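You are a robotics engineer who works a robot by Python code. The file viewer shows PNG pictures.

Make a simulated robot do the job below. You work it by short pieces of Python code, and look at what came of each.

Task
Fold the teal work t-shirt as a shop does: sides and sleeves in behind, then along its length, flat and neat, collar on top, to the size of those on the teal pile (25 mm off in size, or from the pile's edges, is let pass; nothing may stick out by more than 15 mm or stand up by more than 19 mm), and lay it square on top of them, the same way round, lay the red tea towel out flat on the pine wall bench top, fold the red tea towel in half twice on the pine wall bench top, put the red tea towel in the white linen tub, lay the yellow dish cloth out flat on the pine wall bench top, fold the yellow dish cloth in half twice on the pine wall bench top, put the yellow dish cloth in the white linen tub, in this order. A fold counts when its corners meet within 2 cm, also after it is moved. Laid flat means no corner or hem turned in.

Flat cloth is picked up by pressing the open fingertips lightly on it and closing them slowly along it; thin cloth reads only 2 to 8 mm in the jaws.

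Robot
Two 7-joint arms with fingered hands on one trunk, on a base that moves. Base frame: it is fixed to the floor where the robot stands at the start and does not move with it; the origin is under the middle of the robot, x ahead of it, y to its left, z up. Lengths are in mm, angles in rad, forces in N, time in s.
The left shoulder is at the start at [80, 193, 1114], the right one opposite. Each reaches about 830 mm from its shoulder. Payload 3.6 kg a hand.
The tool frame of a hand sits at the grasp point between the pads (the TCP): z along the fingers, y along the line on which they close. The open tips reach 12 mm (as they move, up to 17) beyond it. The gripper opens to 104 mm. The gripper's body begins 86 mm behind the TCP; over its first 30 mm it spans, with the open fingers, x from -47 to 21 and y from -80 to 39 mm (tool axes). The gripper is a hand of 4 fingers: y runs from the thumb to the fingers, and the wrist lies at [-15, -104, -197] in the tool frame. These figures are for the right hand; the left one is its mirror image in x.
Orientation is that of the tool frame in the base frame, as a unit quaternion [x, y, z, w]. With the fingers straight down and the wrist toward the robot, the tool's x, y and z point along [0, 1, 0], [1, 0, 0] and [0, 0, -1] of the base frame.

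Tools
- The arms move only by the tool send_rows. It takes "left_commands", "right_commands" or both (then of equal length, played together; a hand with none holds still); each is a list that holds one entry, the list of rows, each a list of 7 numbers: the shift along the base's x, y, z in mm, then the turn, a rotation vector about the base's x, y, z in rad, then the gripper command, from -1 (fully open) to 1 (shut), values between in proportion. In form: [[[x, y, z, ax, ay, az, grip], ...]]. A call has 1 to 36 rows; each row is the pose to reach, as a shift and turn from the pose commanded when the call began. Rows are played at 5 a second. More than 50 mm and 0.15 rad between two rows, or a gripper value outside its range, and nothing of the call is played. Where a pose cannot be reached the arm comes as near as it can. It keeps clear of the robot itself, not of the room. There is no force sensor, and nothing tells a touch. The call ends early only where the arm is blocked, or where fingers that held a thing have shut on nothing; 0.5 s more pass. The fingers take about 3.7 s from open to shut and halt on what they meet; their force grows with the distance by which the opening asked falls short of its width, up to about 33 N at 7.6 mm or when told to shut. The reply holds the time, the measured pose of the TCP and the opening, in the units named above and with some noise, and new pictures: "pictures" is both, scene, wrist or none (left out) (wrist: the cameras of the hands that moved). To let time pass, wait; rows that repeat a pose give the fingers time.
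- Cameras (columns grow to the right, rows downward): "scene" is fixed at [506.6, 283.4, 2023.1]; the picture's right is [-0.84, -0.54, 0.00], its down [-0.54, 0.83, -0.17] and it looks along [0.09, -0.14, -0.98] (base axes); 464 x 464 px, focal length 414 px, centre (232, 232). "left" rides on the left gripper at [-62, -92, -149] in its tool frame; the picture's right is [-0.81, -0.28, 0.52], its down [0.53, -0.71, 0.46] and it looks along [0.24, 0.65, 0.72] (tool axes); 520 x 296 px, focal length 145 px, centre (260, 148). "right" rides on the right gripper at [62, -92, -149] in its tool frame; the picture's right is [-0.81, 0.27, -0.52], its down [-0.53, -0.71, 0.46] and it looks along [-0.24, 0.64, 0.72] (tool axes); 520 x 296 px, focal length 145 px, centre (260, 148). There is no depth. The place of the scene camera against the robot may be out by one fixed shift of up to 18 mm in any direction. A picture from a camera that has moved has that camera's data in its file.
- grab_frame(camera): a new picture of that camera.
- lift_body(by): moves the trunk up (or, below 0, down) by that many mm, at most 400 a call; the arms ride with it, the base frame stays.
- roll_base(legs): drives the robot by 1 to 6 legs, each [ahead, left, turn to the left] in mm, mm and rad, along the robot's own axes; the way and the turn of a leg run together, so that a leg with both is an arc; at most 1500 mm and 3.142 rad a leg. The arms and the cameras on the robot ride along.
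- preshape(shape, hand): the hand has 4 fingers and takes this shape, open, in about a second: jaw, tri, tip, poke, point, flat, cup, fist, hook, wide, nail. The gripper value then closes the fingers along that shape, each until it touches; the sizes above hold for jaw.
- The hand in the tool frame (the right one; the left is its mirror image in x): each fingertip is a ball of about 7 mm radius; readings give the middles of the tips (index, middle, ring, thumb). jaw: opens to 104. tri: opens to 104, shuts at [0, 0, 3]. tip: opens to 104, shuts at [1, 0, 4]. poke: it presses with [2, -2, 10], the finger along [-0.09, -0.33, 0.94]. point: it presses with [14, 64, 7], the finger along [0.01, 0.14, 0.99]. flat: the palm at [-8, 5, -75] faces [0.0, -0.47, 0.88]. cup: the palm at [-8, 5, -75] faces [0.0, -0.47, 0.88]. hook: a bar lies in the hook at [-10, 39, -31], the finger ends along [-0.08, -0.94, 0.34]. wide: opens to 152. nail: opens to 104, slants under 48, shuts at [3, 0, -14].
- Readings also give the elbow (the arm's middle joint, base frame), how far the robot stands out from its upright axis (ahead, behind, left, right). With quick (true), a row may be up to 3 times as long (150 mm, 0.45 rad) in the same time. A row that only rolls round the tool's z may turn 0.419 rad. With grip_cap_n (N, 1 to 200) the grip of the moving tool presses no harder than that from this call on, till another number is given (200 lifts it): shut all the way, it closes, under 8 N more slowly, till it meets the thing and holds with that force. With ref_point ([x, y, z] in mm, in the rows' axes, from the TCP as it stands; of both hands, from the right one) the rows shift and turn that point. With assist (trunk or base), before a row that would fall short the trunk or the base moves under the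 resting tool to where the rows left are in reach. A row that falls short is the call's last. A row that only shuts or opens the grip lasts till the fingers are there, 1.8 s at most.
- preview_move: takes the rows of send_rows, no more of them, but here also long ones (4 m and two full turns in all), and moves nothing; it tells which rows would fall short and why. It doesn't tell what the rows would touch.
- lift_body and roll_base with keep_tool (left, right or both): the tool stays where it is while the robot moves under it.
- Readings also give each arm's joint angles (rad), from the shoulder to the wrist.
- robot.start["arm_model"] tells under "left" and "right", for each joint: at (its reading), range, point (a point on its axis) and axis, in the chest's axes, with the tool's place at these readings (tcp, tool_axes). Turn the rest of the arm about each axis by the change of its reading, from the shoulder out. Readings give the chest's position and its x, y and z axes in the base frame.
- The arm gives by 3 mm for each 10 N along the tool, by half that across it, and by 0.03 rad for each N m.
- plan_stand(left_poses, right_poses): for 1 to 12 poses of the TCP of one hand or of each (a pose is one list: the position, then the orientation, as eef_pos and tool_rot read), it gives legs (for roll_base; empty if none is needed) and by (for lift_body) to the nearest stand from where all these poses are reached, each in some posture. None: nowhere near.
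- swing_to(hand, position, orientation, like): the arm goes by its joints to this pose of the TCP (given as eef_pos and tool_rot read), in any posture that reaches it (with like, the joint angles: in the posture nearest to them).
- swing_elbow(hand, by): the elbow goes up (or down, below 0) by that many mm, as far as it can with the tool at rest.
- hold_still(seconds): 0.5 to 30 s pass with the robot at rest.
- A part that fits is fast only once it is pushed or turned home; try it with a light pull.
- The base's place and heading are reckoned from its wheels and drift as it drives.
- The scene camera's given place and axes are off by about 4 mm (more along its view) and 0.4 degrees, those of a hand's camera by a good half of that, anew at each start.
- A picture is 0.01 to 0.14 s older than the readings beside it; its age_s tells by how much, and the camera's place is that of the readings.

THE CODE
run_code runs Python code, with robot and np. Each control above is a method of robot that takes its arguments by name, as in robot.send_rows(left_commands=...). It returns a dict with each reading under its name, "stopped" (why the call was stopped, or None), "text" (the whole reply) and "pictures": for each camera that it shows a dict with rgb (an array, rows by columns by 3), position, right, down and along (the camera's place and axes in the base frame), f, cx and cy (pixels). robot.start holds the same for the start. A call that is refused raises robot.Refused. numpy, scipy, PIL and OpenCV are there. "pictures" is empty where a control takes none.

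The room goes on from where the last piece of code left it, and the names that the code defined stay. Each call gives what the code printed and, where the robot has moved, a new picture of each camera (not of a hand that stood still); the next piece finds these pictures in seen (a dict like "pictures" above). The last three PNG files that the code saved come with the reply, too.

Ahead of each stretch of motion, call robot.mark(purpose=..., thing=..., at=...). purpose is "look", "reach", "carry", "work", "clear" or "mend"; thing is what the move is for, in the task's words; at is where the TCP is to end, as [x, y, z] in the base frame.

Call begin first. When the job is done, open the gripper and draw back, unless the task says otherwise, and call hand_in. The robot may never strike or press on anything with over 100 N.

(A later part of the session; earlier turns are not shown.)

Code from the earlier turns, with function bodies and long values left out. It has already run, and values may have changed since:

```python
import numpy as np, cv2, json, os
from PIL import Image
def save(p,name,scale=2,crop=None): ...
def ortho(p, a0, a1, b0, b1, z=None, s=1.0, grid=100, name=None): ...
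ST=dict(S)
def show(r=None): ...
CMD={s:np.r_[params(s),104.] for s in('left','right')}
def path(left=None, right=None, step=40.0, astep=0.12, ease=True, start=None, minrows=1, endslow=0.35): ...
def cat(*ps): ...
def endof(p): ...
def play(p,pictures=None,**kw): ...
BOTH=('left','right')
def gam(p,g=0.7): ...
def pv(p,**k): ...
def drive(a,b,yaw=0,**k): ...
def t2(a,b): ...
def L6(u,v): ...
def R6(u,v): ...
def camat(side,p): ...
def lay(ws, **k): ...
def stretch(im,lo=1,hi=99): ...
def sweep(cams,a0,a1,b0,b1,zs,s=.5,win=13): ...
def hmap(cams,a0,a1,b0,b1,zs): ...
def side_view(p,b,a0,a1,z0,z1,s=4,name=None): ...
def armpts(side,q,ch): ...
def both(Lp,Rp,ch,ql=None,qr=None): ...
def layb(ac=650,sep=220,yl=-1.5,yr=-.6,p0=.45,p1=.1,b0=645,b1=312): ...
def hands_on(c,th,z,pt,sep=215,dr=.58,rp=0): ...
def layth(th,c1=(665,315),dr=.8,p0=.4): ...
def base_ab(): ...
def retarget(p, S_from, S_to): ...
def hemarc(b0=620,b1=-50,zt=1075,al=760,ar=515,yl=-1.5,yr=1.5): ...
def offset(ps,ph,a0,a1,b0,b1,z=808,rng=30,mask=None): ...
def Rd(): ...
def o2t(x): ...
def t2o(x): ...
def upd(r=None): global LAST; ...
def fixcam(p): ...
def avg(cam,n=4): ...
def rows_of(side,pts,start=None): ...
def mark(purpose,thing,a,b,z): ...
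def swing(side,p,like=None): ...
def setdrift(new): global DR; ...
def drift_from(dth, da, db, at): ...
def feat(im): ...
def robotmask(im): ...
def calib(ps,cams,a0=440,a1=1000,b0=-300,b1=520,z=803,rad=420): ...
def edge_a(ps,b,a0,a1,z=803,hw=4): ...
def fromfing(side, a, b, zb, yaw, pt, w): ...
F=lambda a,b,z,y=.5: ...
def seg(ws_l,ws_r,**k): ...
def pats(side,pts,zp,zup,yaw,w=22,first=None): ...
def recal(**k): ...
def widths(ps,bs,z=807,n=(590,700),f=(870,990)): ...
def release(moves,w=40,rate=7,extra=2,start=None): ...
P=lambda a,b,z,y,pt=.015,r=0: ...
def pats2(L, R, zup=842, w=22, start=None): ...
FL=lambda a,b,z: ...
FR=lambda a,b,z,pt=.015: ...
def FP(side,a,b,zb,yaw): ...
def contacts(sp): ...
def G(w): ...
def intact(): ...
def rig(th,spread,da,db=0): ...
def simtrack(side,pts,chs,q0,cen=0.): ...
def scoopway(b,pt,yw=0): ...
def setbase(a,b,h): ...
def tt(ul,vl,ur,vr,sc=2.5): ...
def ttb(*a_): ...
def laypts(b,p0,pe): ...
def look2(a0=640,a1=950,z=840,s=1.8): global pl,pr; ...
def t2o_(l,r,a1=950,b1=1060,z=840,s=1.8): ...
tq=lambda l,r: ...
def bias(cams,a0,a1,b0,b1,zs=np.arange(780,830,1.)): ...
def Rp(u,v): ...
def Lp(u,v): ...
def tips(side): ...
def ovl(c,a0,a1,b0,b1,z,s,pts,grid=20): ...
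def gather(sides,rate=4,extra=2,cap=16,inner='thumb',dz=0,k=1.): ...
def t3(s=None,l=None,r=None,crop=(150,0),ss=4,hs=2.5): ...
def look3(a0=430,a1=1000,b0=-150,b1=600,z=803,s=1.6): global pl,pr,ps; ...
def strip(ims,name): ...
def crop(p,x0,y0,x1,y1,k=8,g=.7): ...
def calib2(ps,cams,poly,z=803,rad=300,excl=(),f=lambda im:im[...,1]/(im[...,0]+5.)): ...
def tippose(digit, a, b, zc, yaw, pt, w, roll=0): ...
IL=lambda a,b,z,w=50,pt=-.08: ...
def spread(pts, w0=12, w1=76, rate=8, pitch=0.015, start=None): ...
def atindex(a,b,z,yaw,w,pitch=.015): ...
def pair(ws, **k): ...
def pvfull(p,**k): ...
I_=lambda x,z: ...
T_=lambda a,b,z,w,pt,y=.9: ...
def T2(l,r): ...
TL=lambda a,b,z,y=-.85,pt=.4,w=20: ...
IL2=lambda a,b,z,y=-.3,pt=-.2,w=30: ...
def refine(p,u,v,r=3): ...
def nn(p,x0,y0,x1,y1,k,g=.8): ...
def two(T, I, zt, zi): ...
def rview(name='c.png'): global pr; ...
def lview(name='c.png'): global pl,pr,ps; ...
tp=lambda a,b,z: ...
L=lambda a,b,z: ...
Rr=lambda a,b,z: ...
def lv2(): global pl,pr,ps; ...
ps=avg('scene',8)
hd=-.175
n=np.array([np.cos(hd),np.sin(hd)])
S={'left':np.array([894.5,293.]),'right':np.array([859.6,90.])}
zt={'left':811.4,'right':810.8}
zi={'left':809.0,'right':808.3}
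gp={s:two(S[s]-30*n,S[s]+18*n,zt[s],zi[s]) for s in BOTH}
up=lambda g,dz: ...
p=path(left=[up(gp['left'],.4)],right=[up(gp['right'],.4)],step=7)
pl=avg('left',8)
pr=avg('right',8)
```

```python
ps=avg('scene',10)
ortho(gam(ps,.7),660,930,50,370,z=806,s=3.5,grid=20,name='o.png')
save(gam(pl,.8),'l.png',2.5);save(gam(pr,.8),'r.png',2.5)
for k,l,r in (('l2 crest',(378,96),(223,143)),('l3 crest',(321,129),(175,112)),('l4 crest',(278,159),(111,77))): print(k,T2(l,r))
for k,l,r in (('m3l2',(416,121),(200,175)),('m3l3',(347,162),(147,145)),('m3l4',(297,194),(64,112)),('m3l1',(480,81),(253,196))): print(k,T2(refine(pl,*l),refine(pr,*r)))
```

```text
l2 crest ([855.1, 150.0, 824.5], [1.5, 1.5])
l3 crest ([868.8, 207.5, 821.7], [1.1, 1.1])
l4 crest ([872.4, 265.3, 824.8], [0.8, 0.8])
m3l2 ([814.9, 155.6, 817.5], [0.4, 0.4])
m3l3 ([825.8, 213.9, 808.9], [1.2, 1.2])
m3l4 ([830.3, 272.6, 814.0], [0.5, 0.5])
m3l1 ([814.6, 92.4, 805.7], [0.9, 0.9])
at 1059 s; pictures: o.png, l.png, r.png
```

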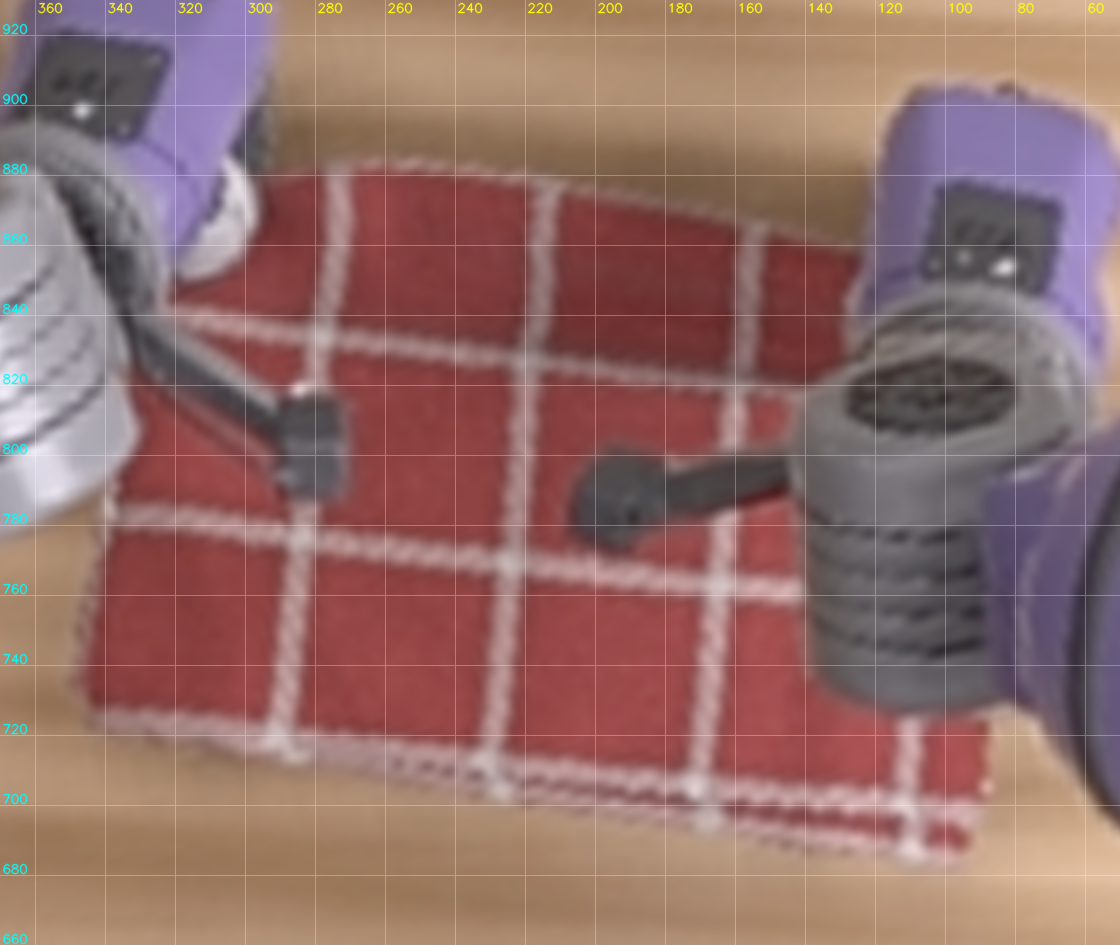

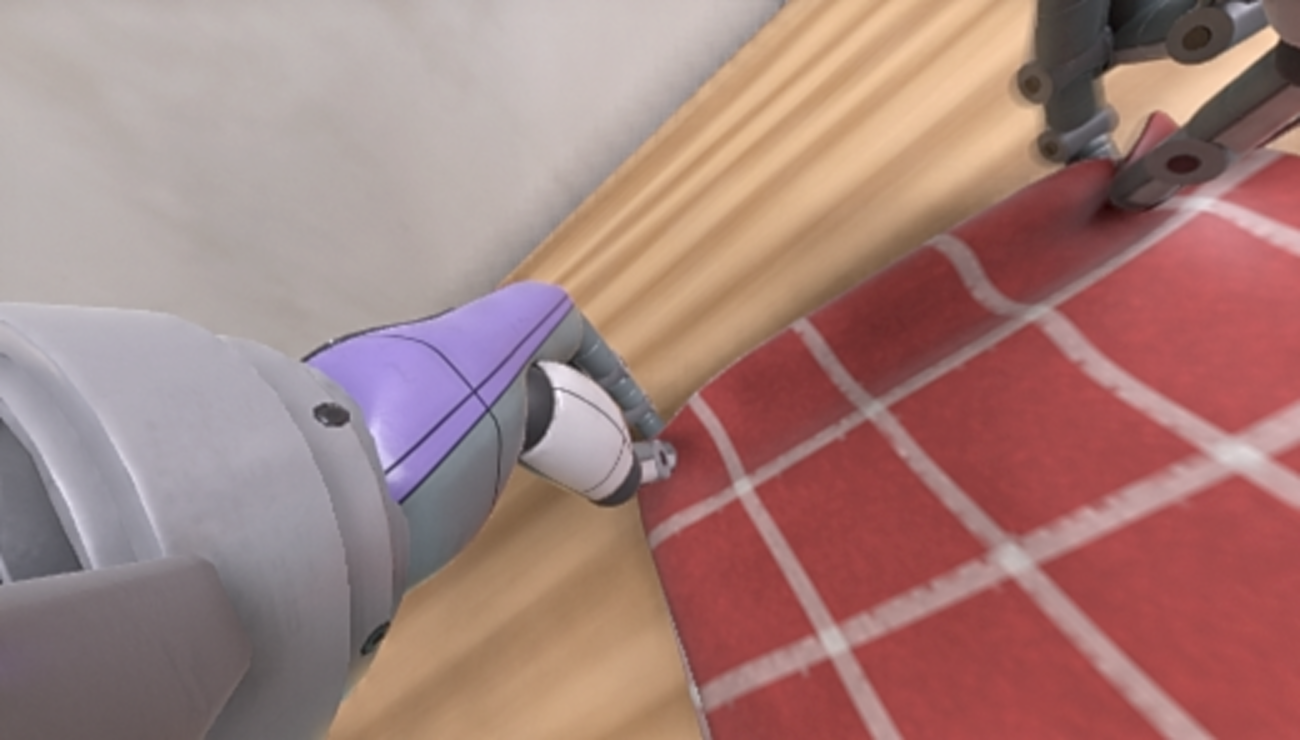

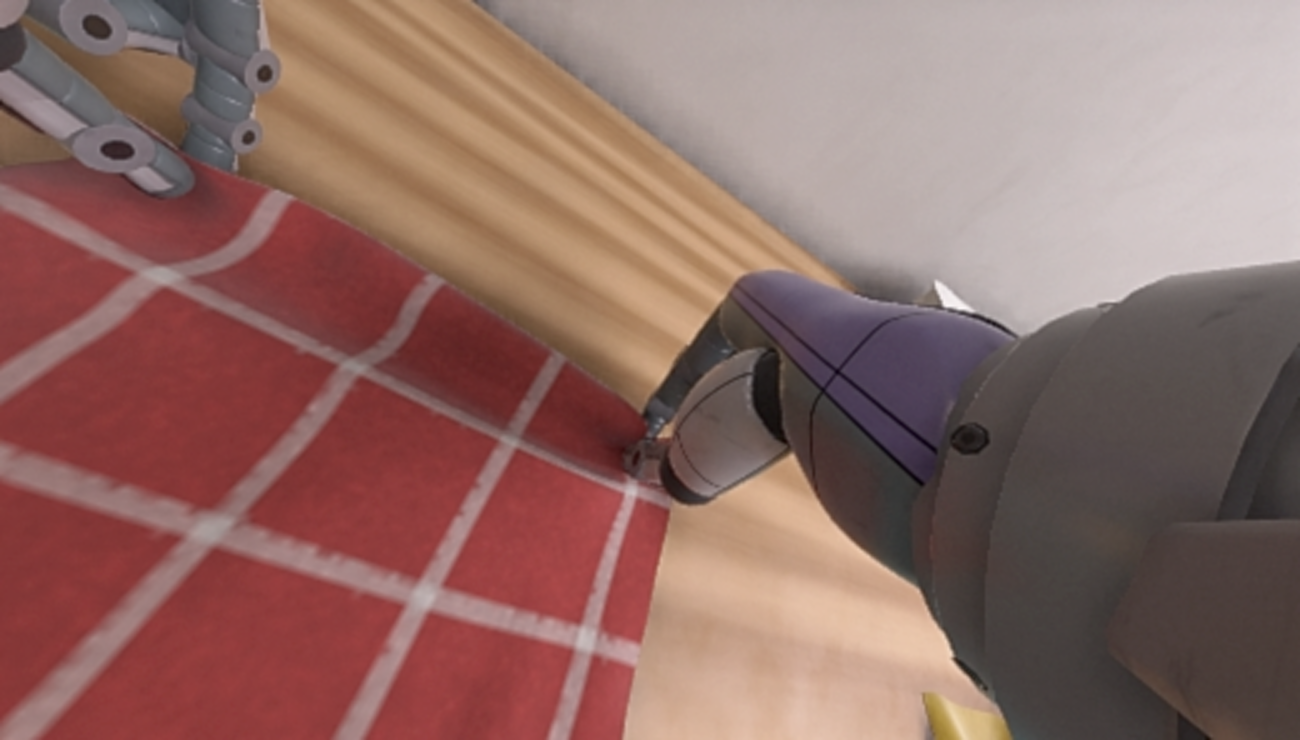

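```python
cl,cr_=CMD['left'],CMD['right'];sep=float(np.hypot(*(cl[:2]-cr_[:2])));mid=(cl[:2]+cr_[:2])/2;print(sep,mid)
p=pair([(mid[0]-4,mid[1]+1,850,hd,0,sep),(mid[0]-35,mid[1]+3,950,hd*.8,.08,sep),(830,150,1030,hd*.35,.2,sep),(845,115,1085,0,.3,sep)],step=30)
print(pv(p))
if 'every row' in pv(p):
    mark('carry','red tea towel',845,115,1085);play(p,grip_cap_n=14);show()
    pl=avg('left',8);pr=avg('right',8);ps=avg('scene',6)
    save(gam(pl,.8),'l.png',2.5);save(gam(pr,.8),'r.png',2.5)
```

```text
205.97822264126734 [858.6 194.8]
12 rows: every row is in reach
left abz [ 844.9  217.8 1085.1] w 6.2 y [0.95, 0.0, 0.3] z [0.3, 0.0, -0.95] q [2.37, 0.53, -1.56, 1.94, 0.91, -1.48, 1.44] elb [ 616.   512.5 1218. ]
right abz [ 845.1   12.  1085.1] w 4.4 y [0.96, 0.0, 0.3] z [0.3, 0.0, -0.96] q [2.63, 0.95, -1.87, 2.06, 1.02, -1.15, 1.26] elb [ 521.6 -242.1 1238. ]
base ab [269.8 188.2] head -0.002 chest [ 324.9  189.  1151.7] travel [-375.0, 162.0] t 1062.0 stopped None
at 1063 s; pictures: scene, right, left, l.png, r.png
```

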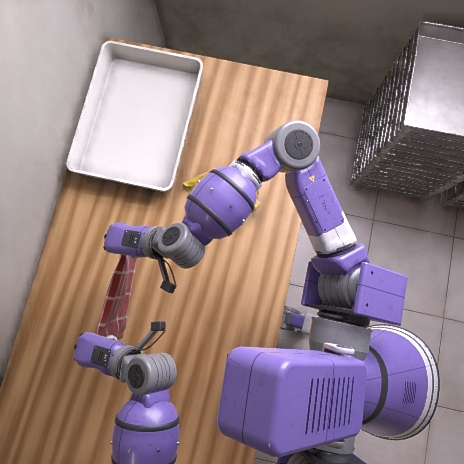

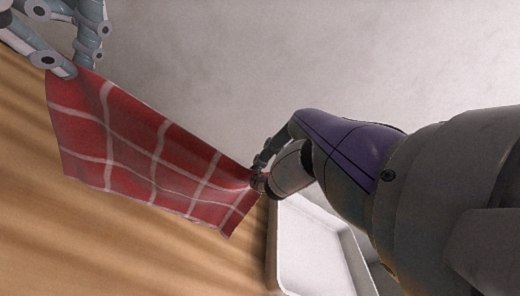

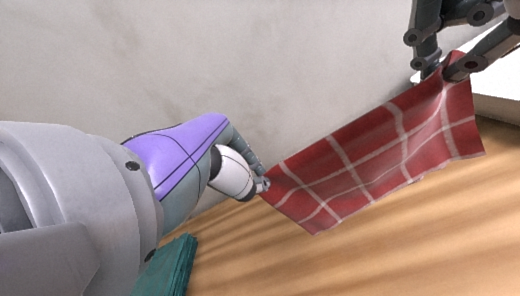

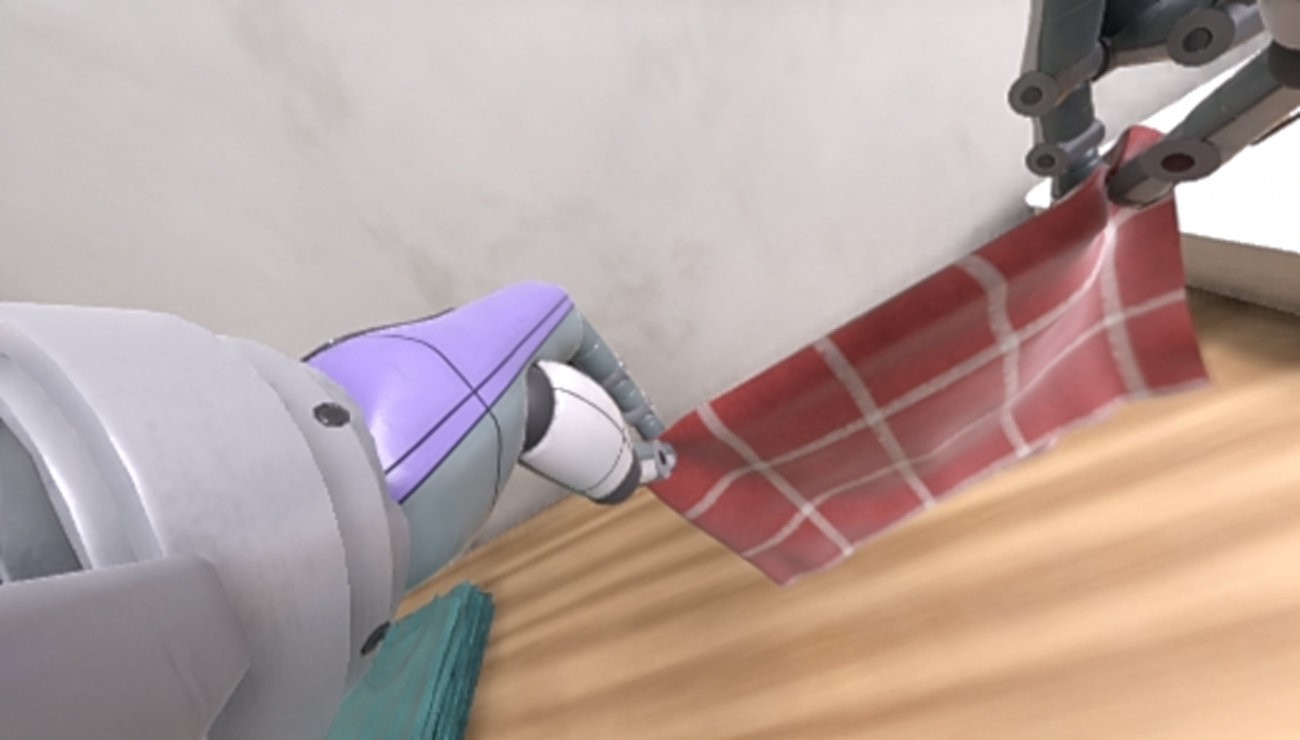

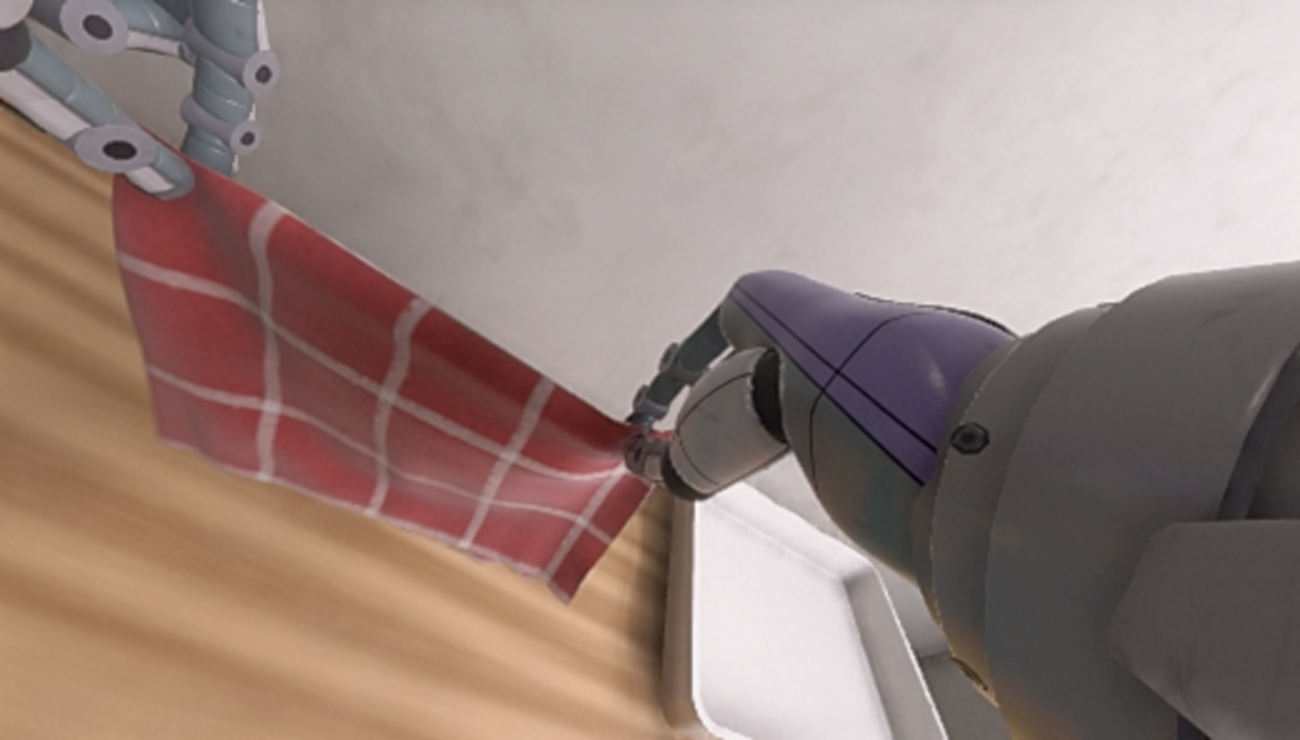

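```python
print(ST['left_fingertips'][0],ST['left_fingertips'][3],ST['right_fingertips'][0],ST['right_fingertips'][3]);print(tips('left'),tips('right'))
strip([nn(pl,400,20,500,170,6),nn(pr,215,150,285,250,9)],'d.png')
print('R corner',T2((1211/2.5,382/2.5),(567/2.5,602/2.5)),'L corner',T2((784/2.5,586/2.5),(163/2.5,443/2.5)),'l3R',T2((1110/2.5,226/2.5),(621/2.5,466/2.5)))
```

```text
[-0.6, 7.9, 3.2] [-0.5, -6.9, 2.3] [6.6, 4.2, 4.0] [0.2, -8.4, 1.9]
[[853.4, 217.2, 1084.4], [839.0, 217.3, 1080.9]] [[850.3, 18.6, 1082.5], [837.7, 12.2, 1080.8]]
R corner ([828.0, -26.7, 939.8], [2.1, 2.1]) L corner ([829.6, 222.9, 915.4], [1.9, 1.9]) l3R ([845.8, 9.4, 1057.2], [0.8, 0.8])
at 1063 s; pictures: d.png
```

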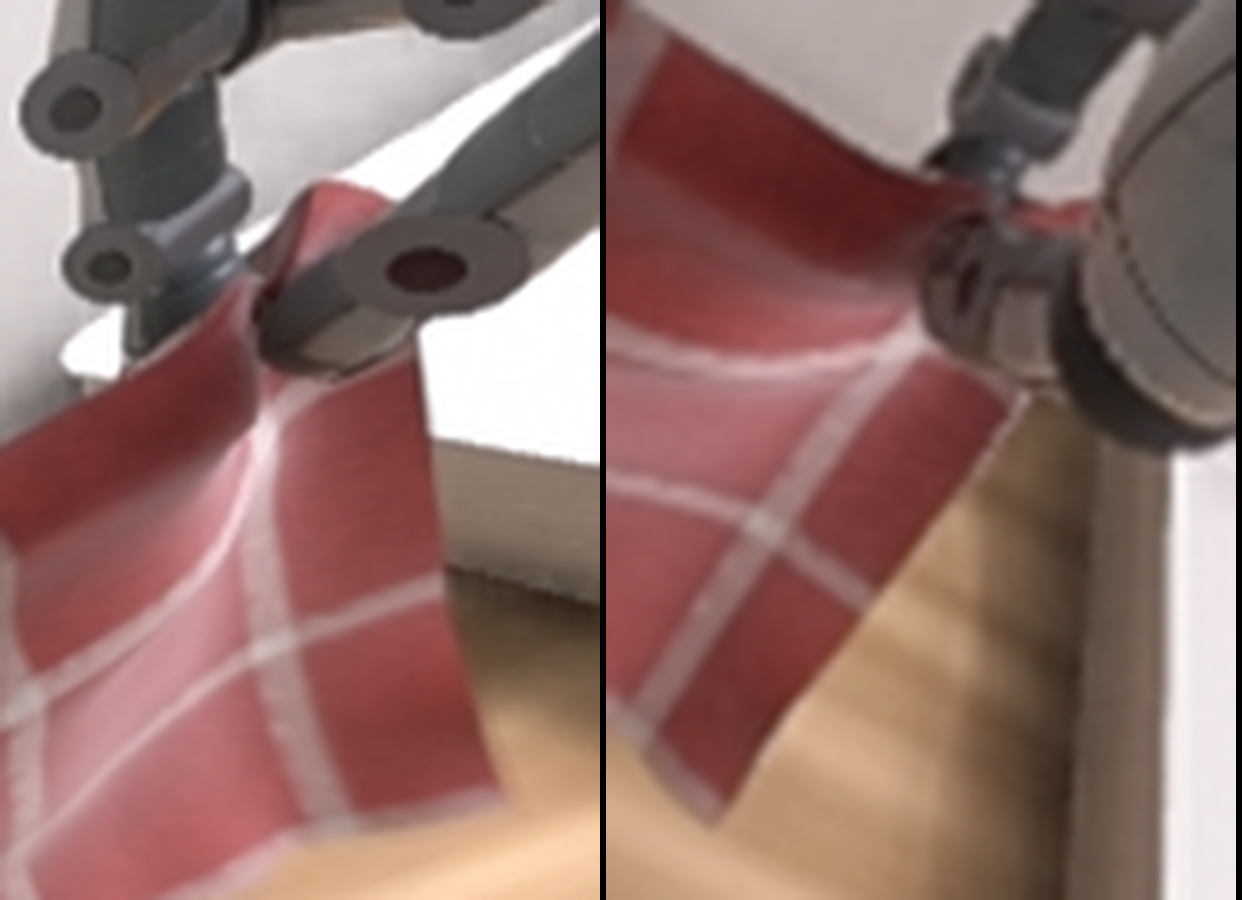

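```python
mark('carry','red tea towel',867,-395,1085)
r=drive(292,-322,0);show()
pl=avg('left',8);pr=avg('right',8);ps=avg('scene',6)
save(gam(pl,1.6),'l.png',2.5);save(gam(pr,1.6),'r.png',2.5)
strip([ortho(gam(x,1.8),780,1160,-640,-150,z=890,s=1.1,grid=50) for x in (ps,pl,pr)],'o.png')
```

```text
left abz [ 869.7 -312.9 1084.6] w 6.2 y [0.95, -0.0, 0.3] z [0.3, -0.0, -0.95] q [2.37, 0.53, -1.56, 1.94, 0.91, -1.48, 1.44] elb [ 641.9  -18.2 1218. ]
right abz [ 869.  -518.7 1085. ] w 4.4 y [0.96, 0.0, 0.29] z [0.29, 0.0, -0.96] q [2.63, 0.95, -1.87, 2.06, 1.02, -1.15, 1.26] elb [ 545.6 -772.3 1238. ]
base ab [ 292.5 -340.4] head -0.003 chest [ 349.6 -340.9 1151.7] travel [-375.0, 161.0] t 1068.3 stopped None
at 1069 s; pictures: scene, right, left, l.png, r.png, o.png
```

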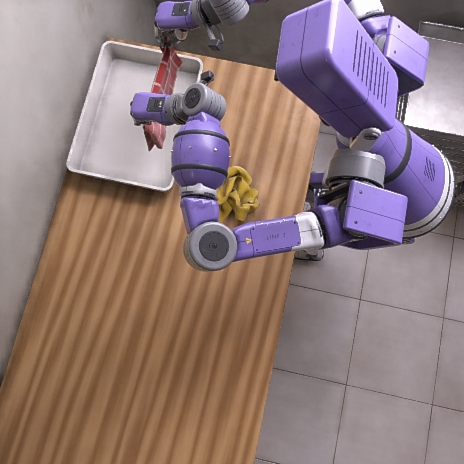

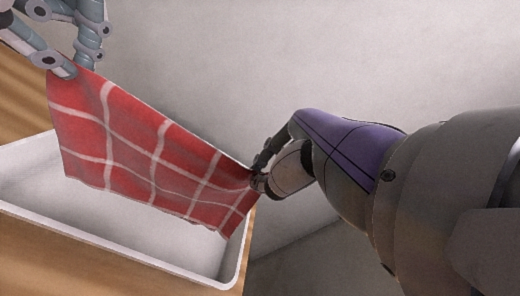

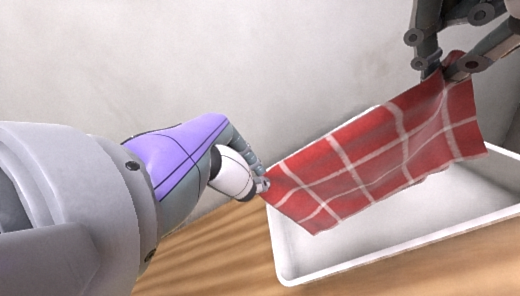

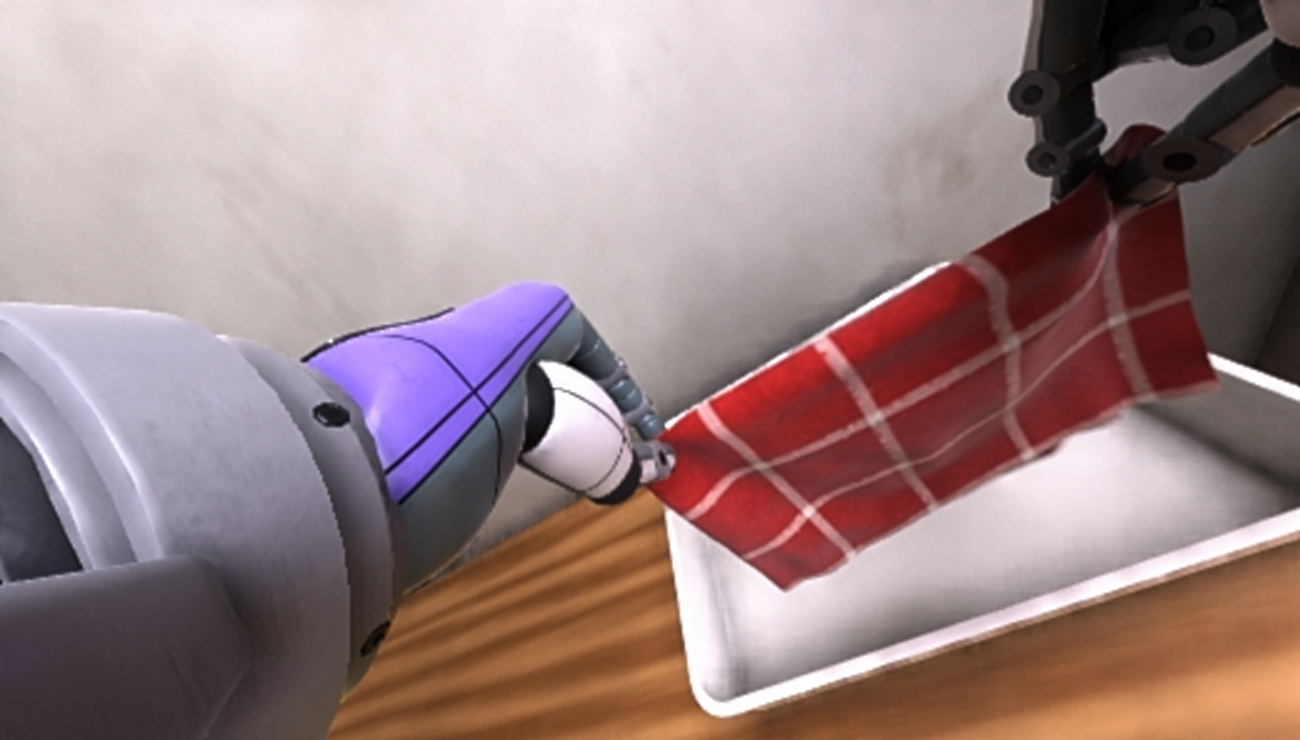

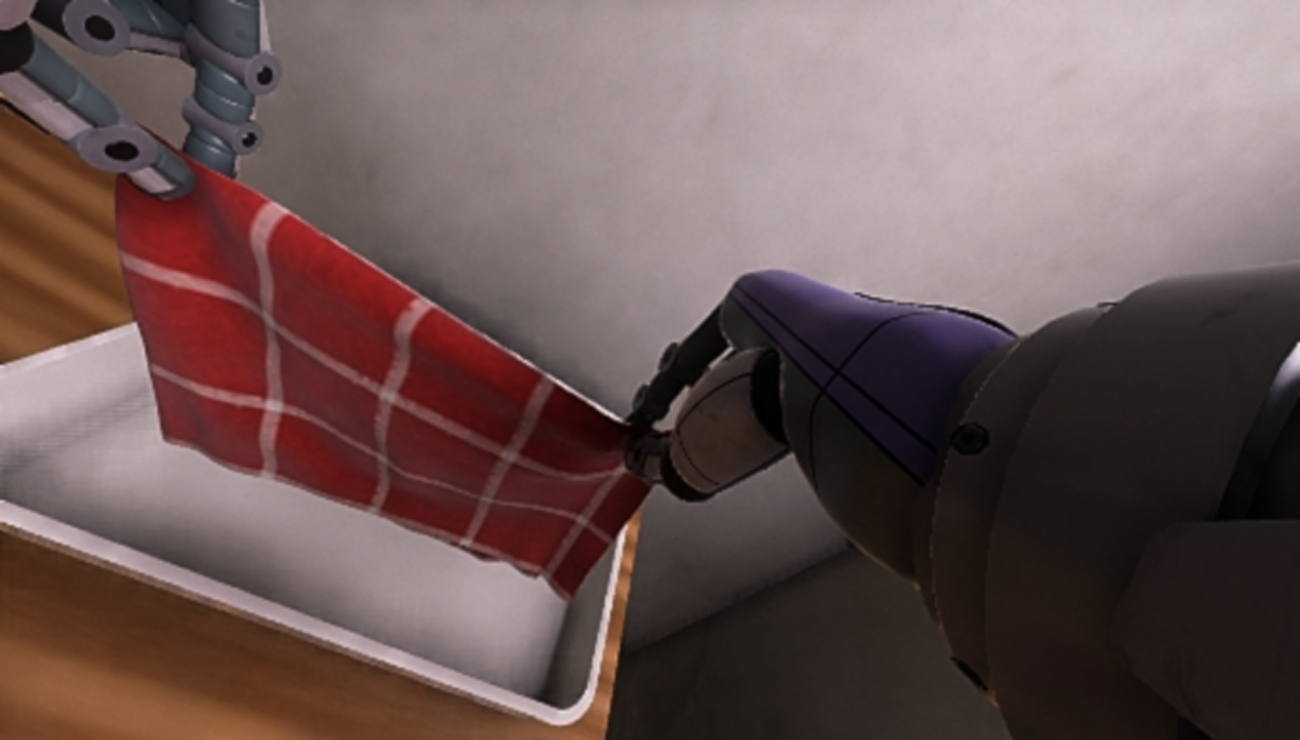

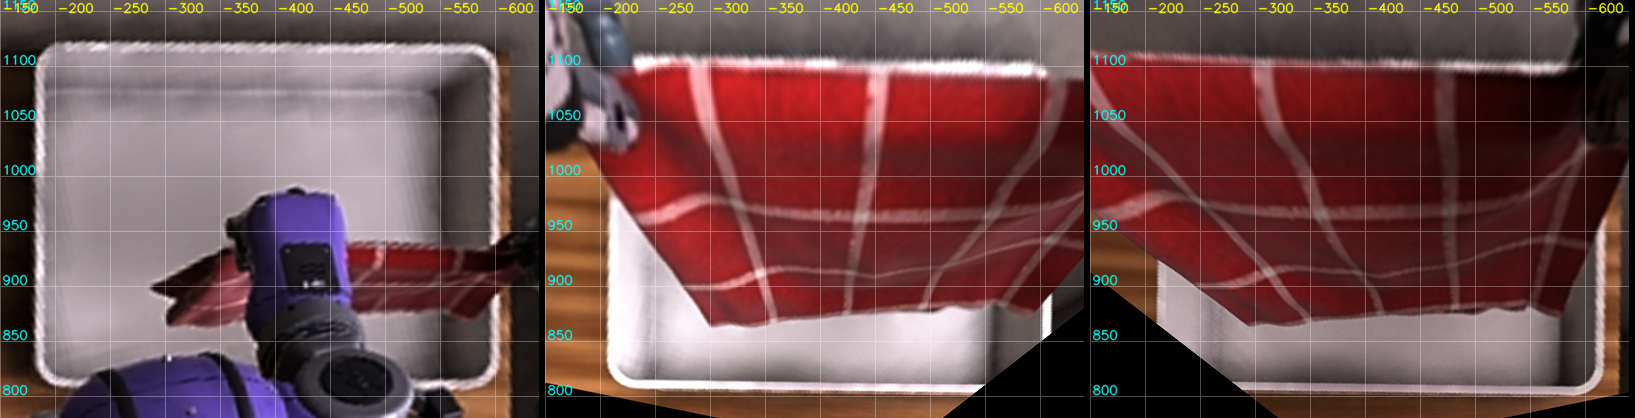

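```python
bl,br=-308,-512;y=-.025
p=path(left=[(868,bl,1010,y,.3,0),(876,bl,968,y,.3,0),(948,bl-2,948,y,.33,0),(1010,bl-3,905,y,.4,0),(1056,bl-4,838,y,.45,0)],
       right=[(860,br,992,y,.3,0),(868,br,950,y,.3,0),(936,br-1,930,y,.33,0),(992,br-2,893,y,.4,0),(1034,br-3,836,y,.45,0)],step=22)
for s in BOTH: p[s][:,6]=0
e=endof(p);q=path(left=[dict(a=1066,z=823),dict(a=1077,z=829)],right=[dict(a=1044,z=823),dict(a=1055,z=829)],start=e)
print(pv(cat(p,q)))
if 'every row' in pv(cat(p,q)):
    mark('carry','red tea towel',1034,br-3,836);play(p,grip_cap_n=14);show()
    pl=avg('left',8);pr=avg('right',8);ps=avg('scene',6)
    save(gam(pl,1.),'l.png',2.5);save(gam(pr,1.),'r.png',2.5);ortho(gam(ps,1.),800,1160,-640,-170,z=807,s=2.2,grid=50,name='o.png')
```

```text
21 rows: every row is in reach
left abz [1055.7 -312.4  838.4] w 6.2 y [0.9, -0.03, 0.43] z [0.43, -0.01, -0.9] q [1.86, 0.21, -1.76, 0.99, 0.29, -0.74, 1.54] elb [ 668.6 -114.1 1064. ]
right abz [1034.1 -515.3  836.3] w 4.4 y [0.9, -0.02, 0.44] z [0.44, -0.01, -0.9] q [1.96, 0.56, -1.93, 1.27, 0.22, -0.67, 1.71] elb [ 640.6 -677.2 1092. ]
base ab [ 292.5 -340.6] head -0.003 chest [ 349.4 -341.2 1151.4] travel [-375.0, 161.0] t 1073.0 stopped None
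at 1073 s; pictures: scene, right, left, l.png, r.png, o.png
```

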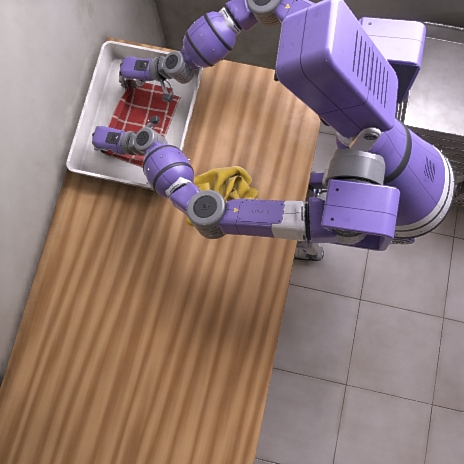

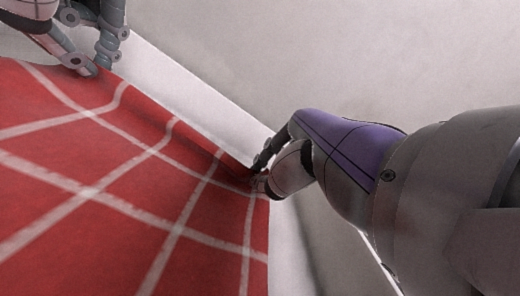

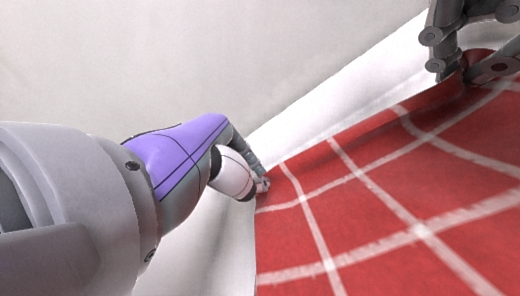

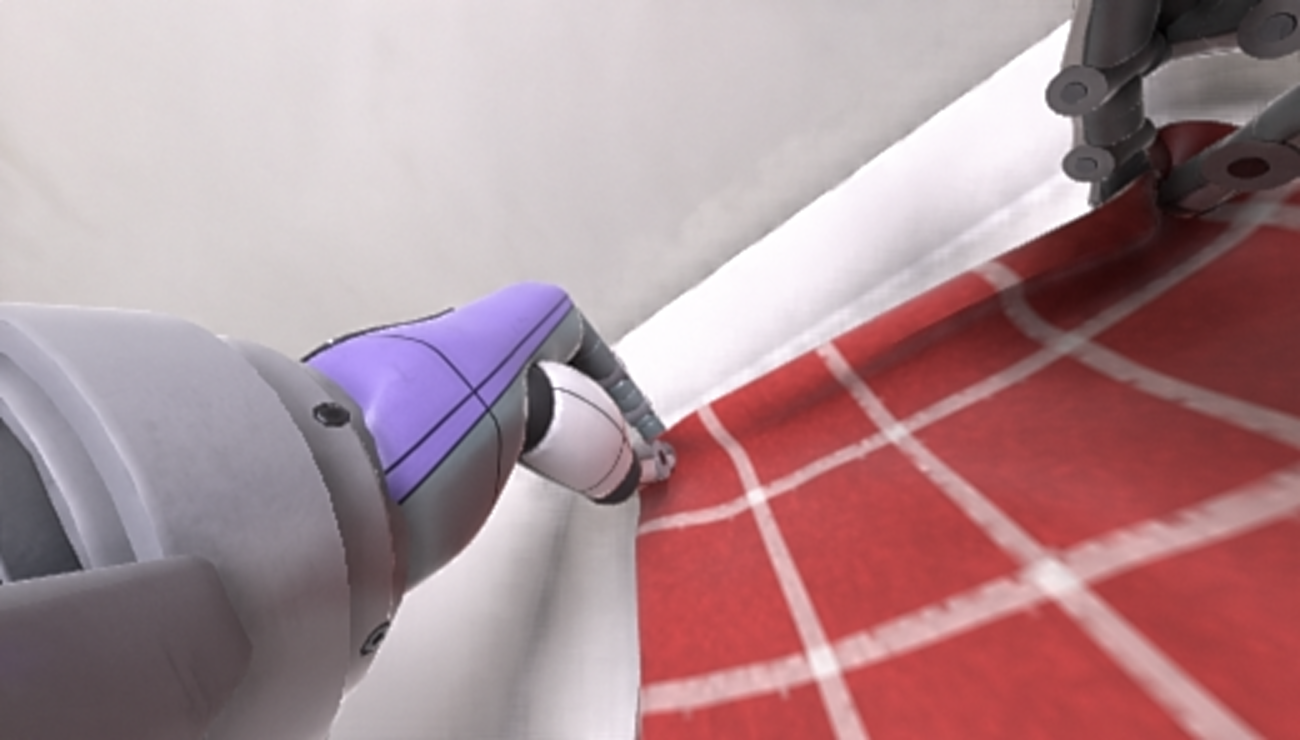

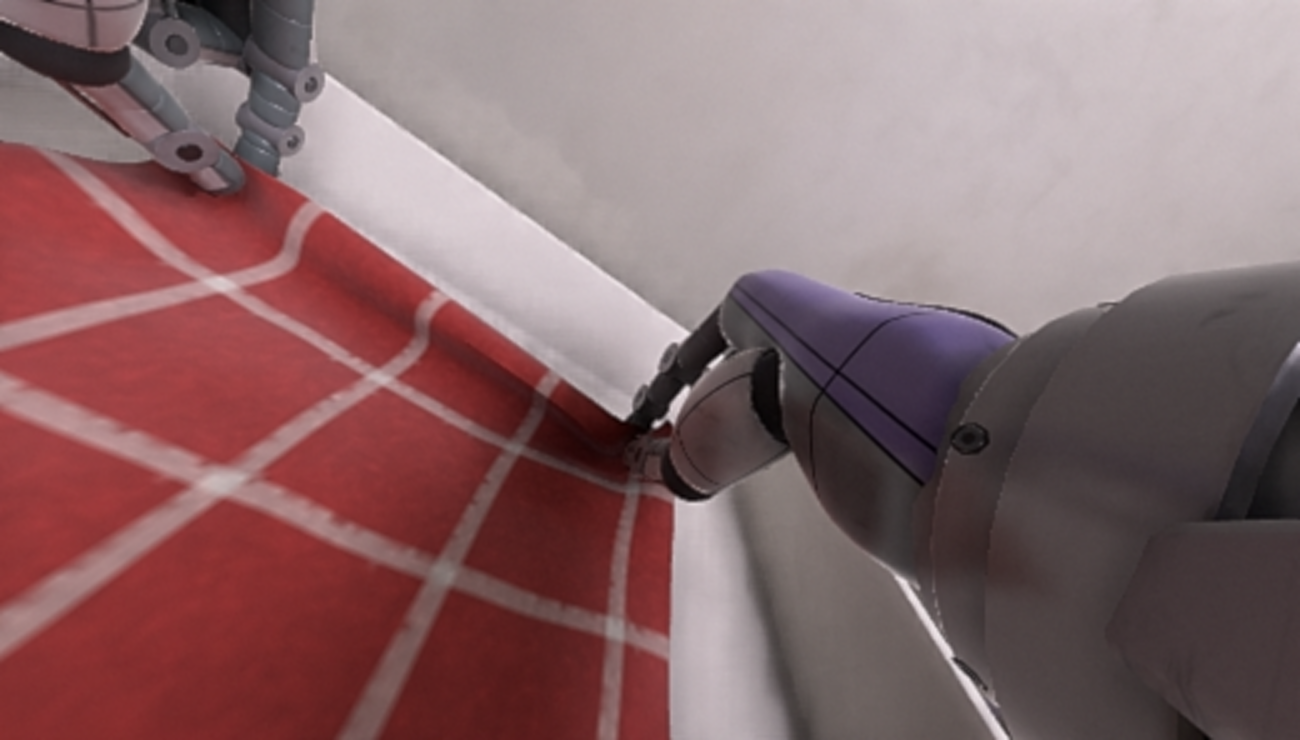

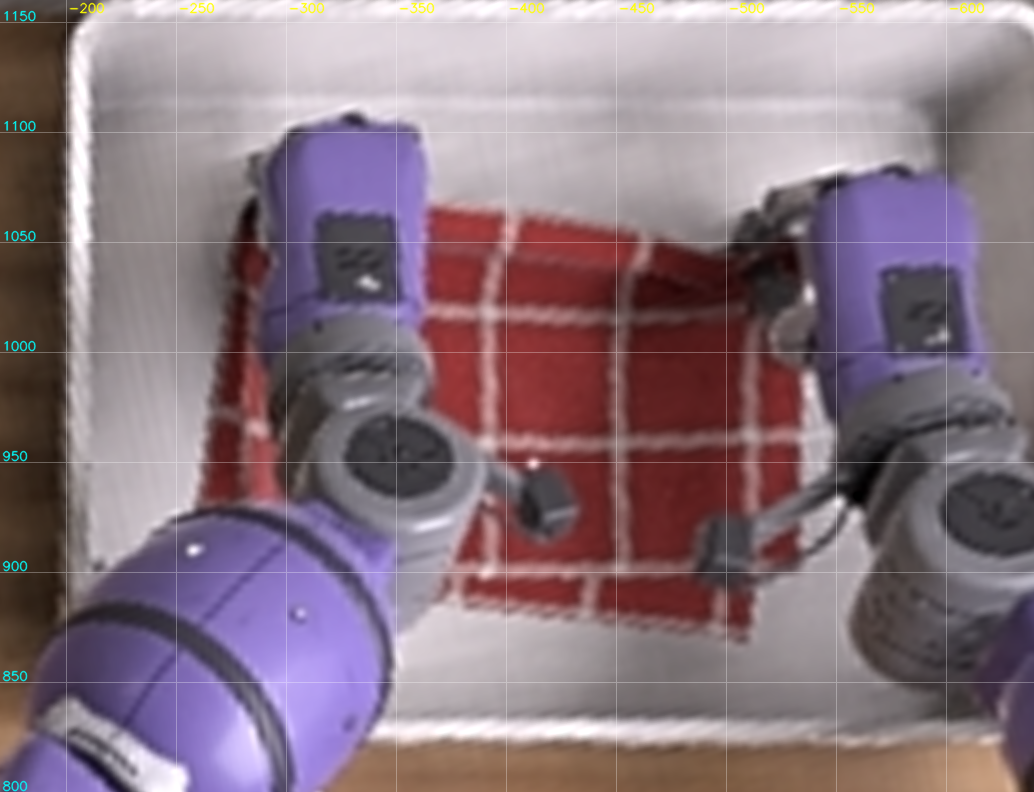

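```python
p=path(left=[dict(a=1064,b=-300,z=828),dict(a=1068,b=-292,z=823)],right=[dict(a=1052,b=-504,z=829),dict(a=1064,b=-497,z=823)],step=12)
e=endof(p)
q=release({s:dict(a=e[s][0]+8,z=e[s][2]+5) for s in BOTH},w=22,rate=5.5,extra=1,start=e)
u=path(left=[dict(a=1068,z=865,pitch=.42),(975,-262,935,0,.2,0,24)],right=[dict(a=1064,z=865,pitch=.42),(975,-560,935,0,.2,0,24)],start=endof(q),step=30)
print(pv(cat(p,q,u)))
def lookT(z=807):
    global pl,pr,ps
    pl=avg('left',10);pr=avg('right',10);ps=avg('scene',8)
    save(gam(pl,.9),'l.png',2.5);save(gam(pr,.9),'r.png',2.5)
    strip([ortho(gam(x,.9),830,1120,-590,-220,z=z,s=2.2,grid=20) for x in (pl,pr)],'o.png')
if 'every row' in pv(cat(p,q,u)):
    mark('carry','red tea towel',1064,-497,823);play(p,grip_cap_n=14)
    mark('clear','red tea towel',975,-560,935);play(cat(q,u));show();lookT()
```

```text
18 rows: every row is in reach
left abz [ 974.7 -262.2  935.6] w 20.8 y [0.98, 0.0, 0.2] z [0.2, 0.0, -0.98] q [2.14, 0.51, -1.75, 1.51, 0.8, -1.05, 1.29] elb [ 655.   -23.7 1150. ]
right abz [ 974.6 -560.5  934.7] w 23.1 y [0.98, 0.0, 0.2] z [0.2, -0.0, -0.98] q [2.36, 0.76, -2.09, 1.55, 0.95, -0.72, 1.2] elb [ 604.  -730.7 1193. ]
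base ab [ 292.5 -340.6] head -0.003 chest [ 349.3 -341.2 1152.5] travel [-375.0, 161.0] t 1077.6 stopped None
at 1078 s; pictures: scene, right, left, l.png, r.png, o.png
```

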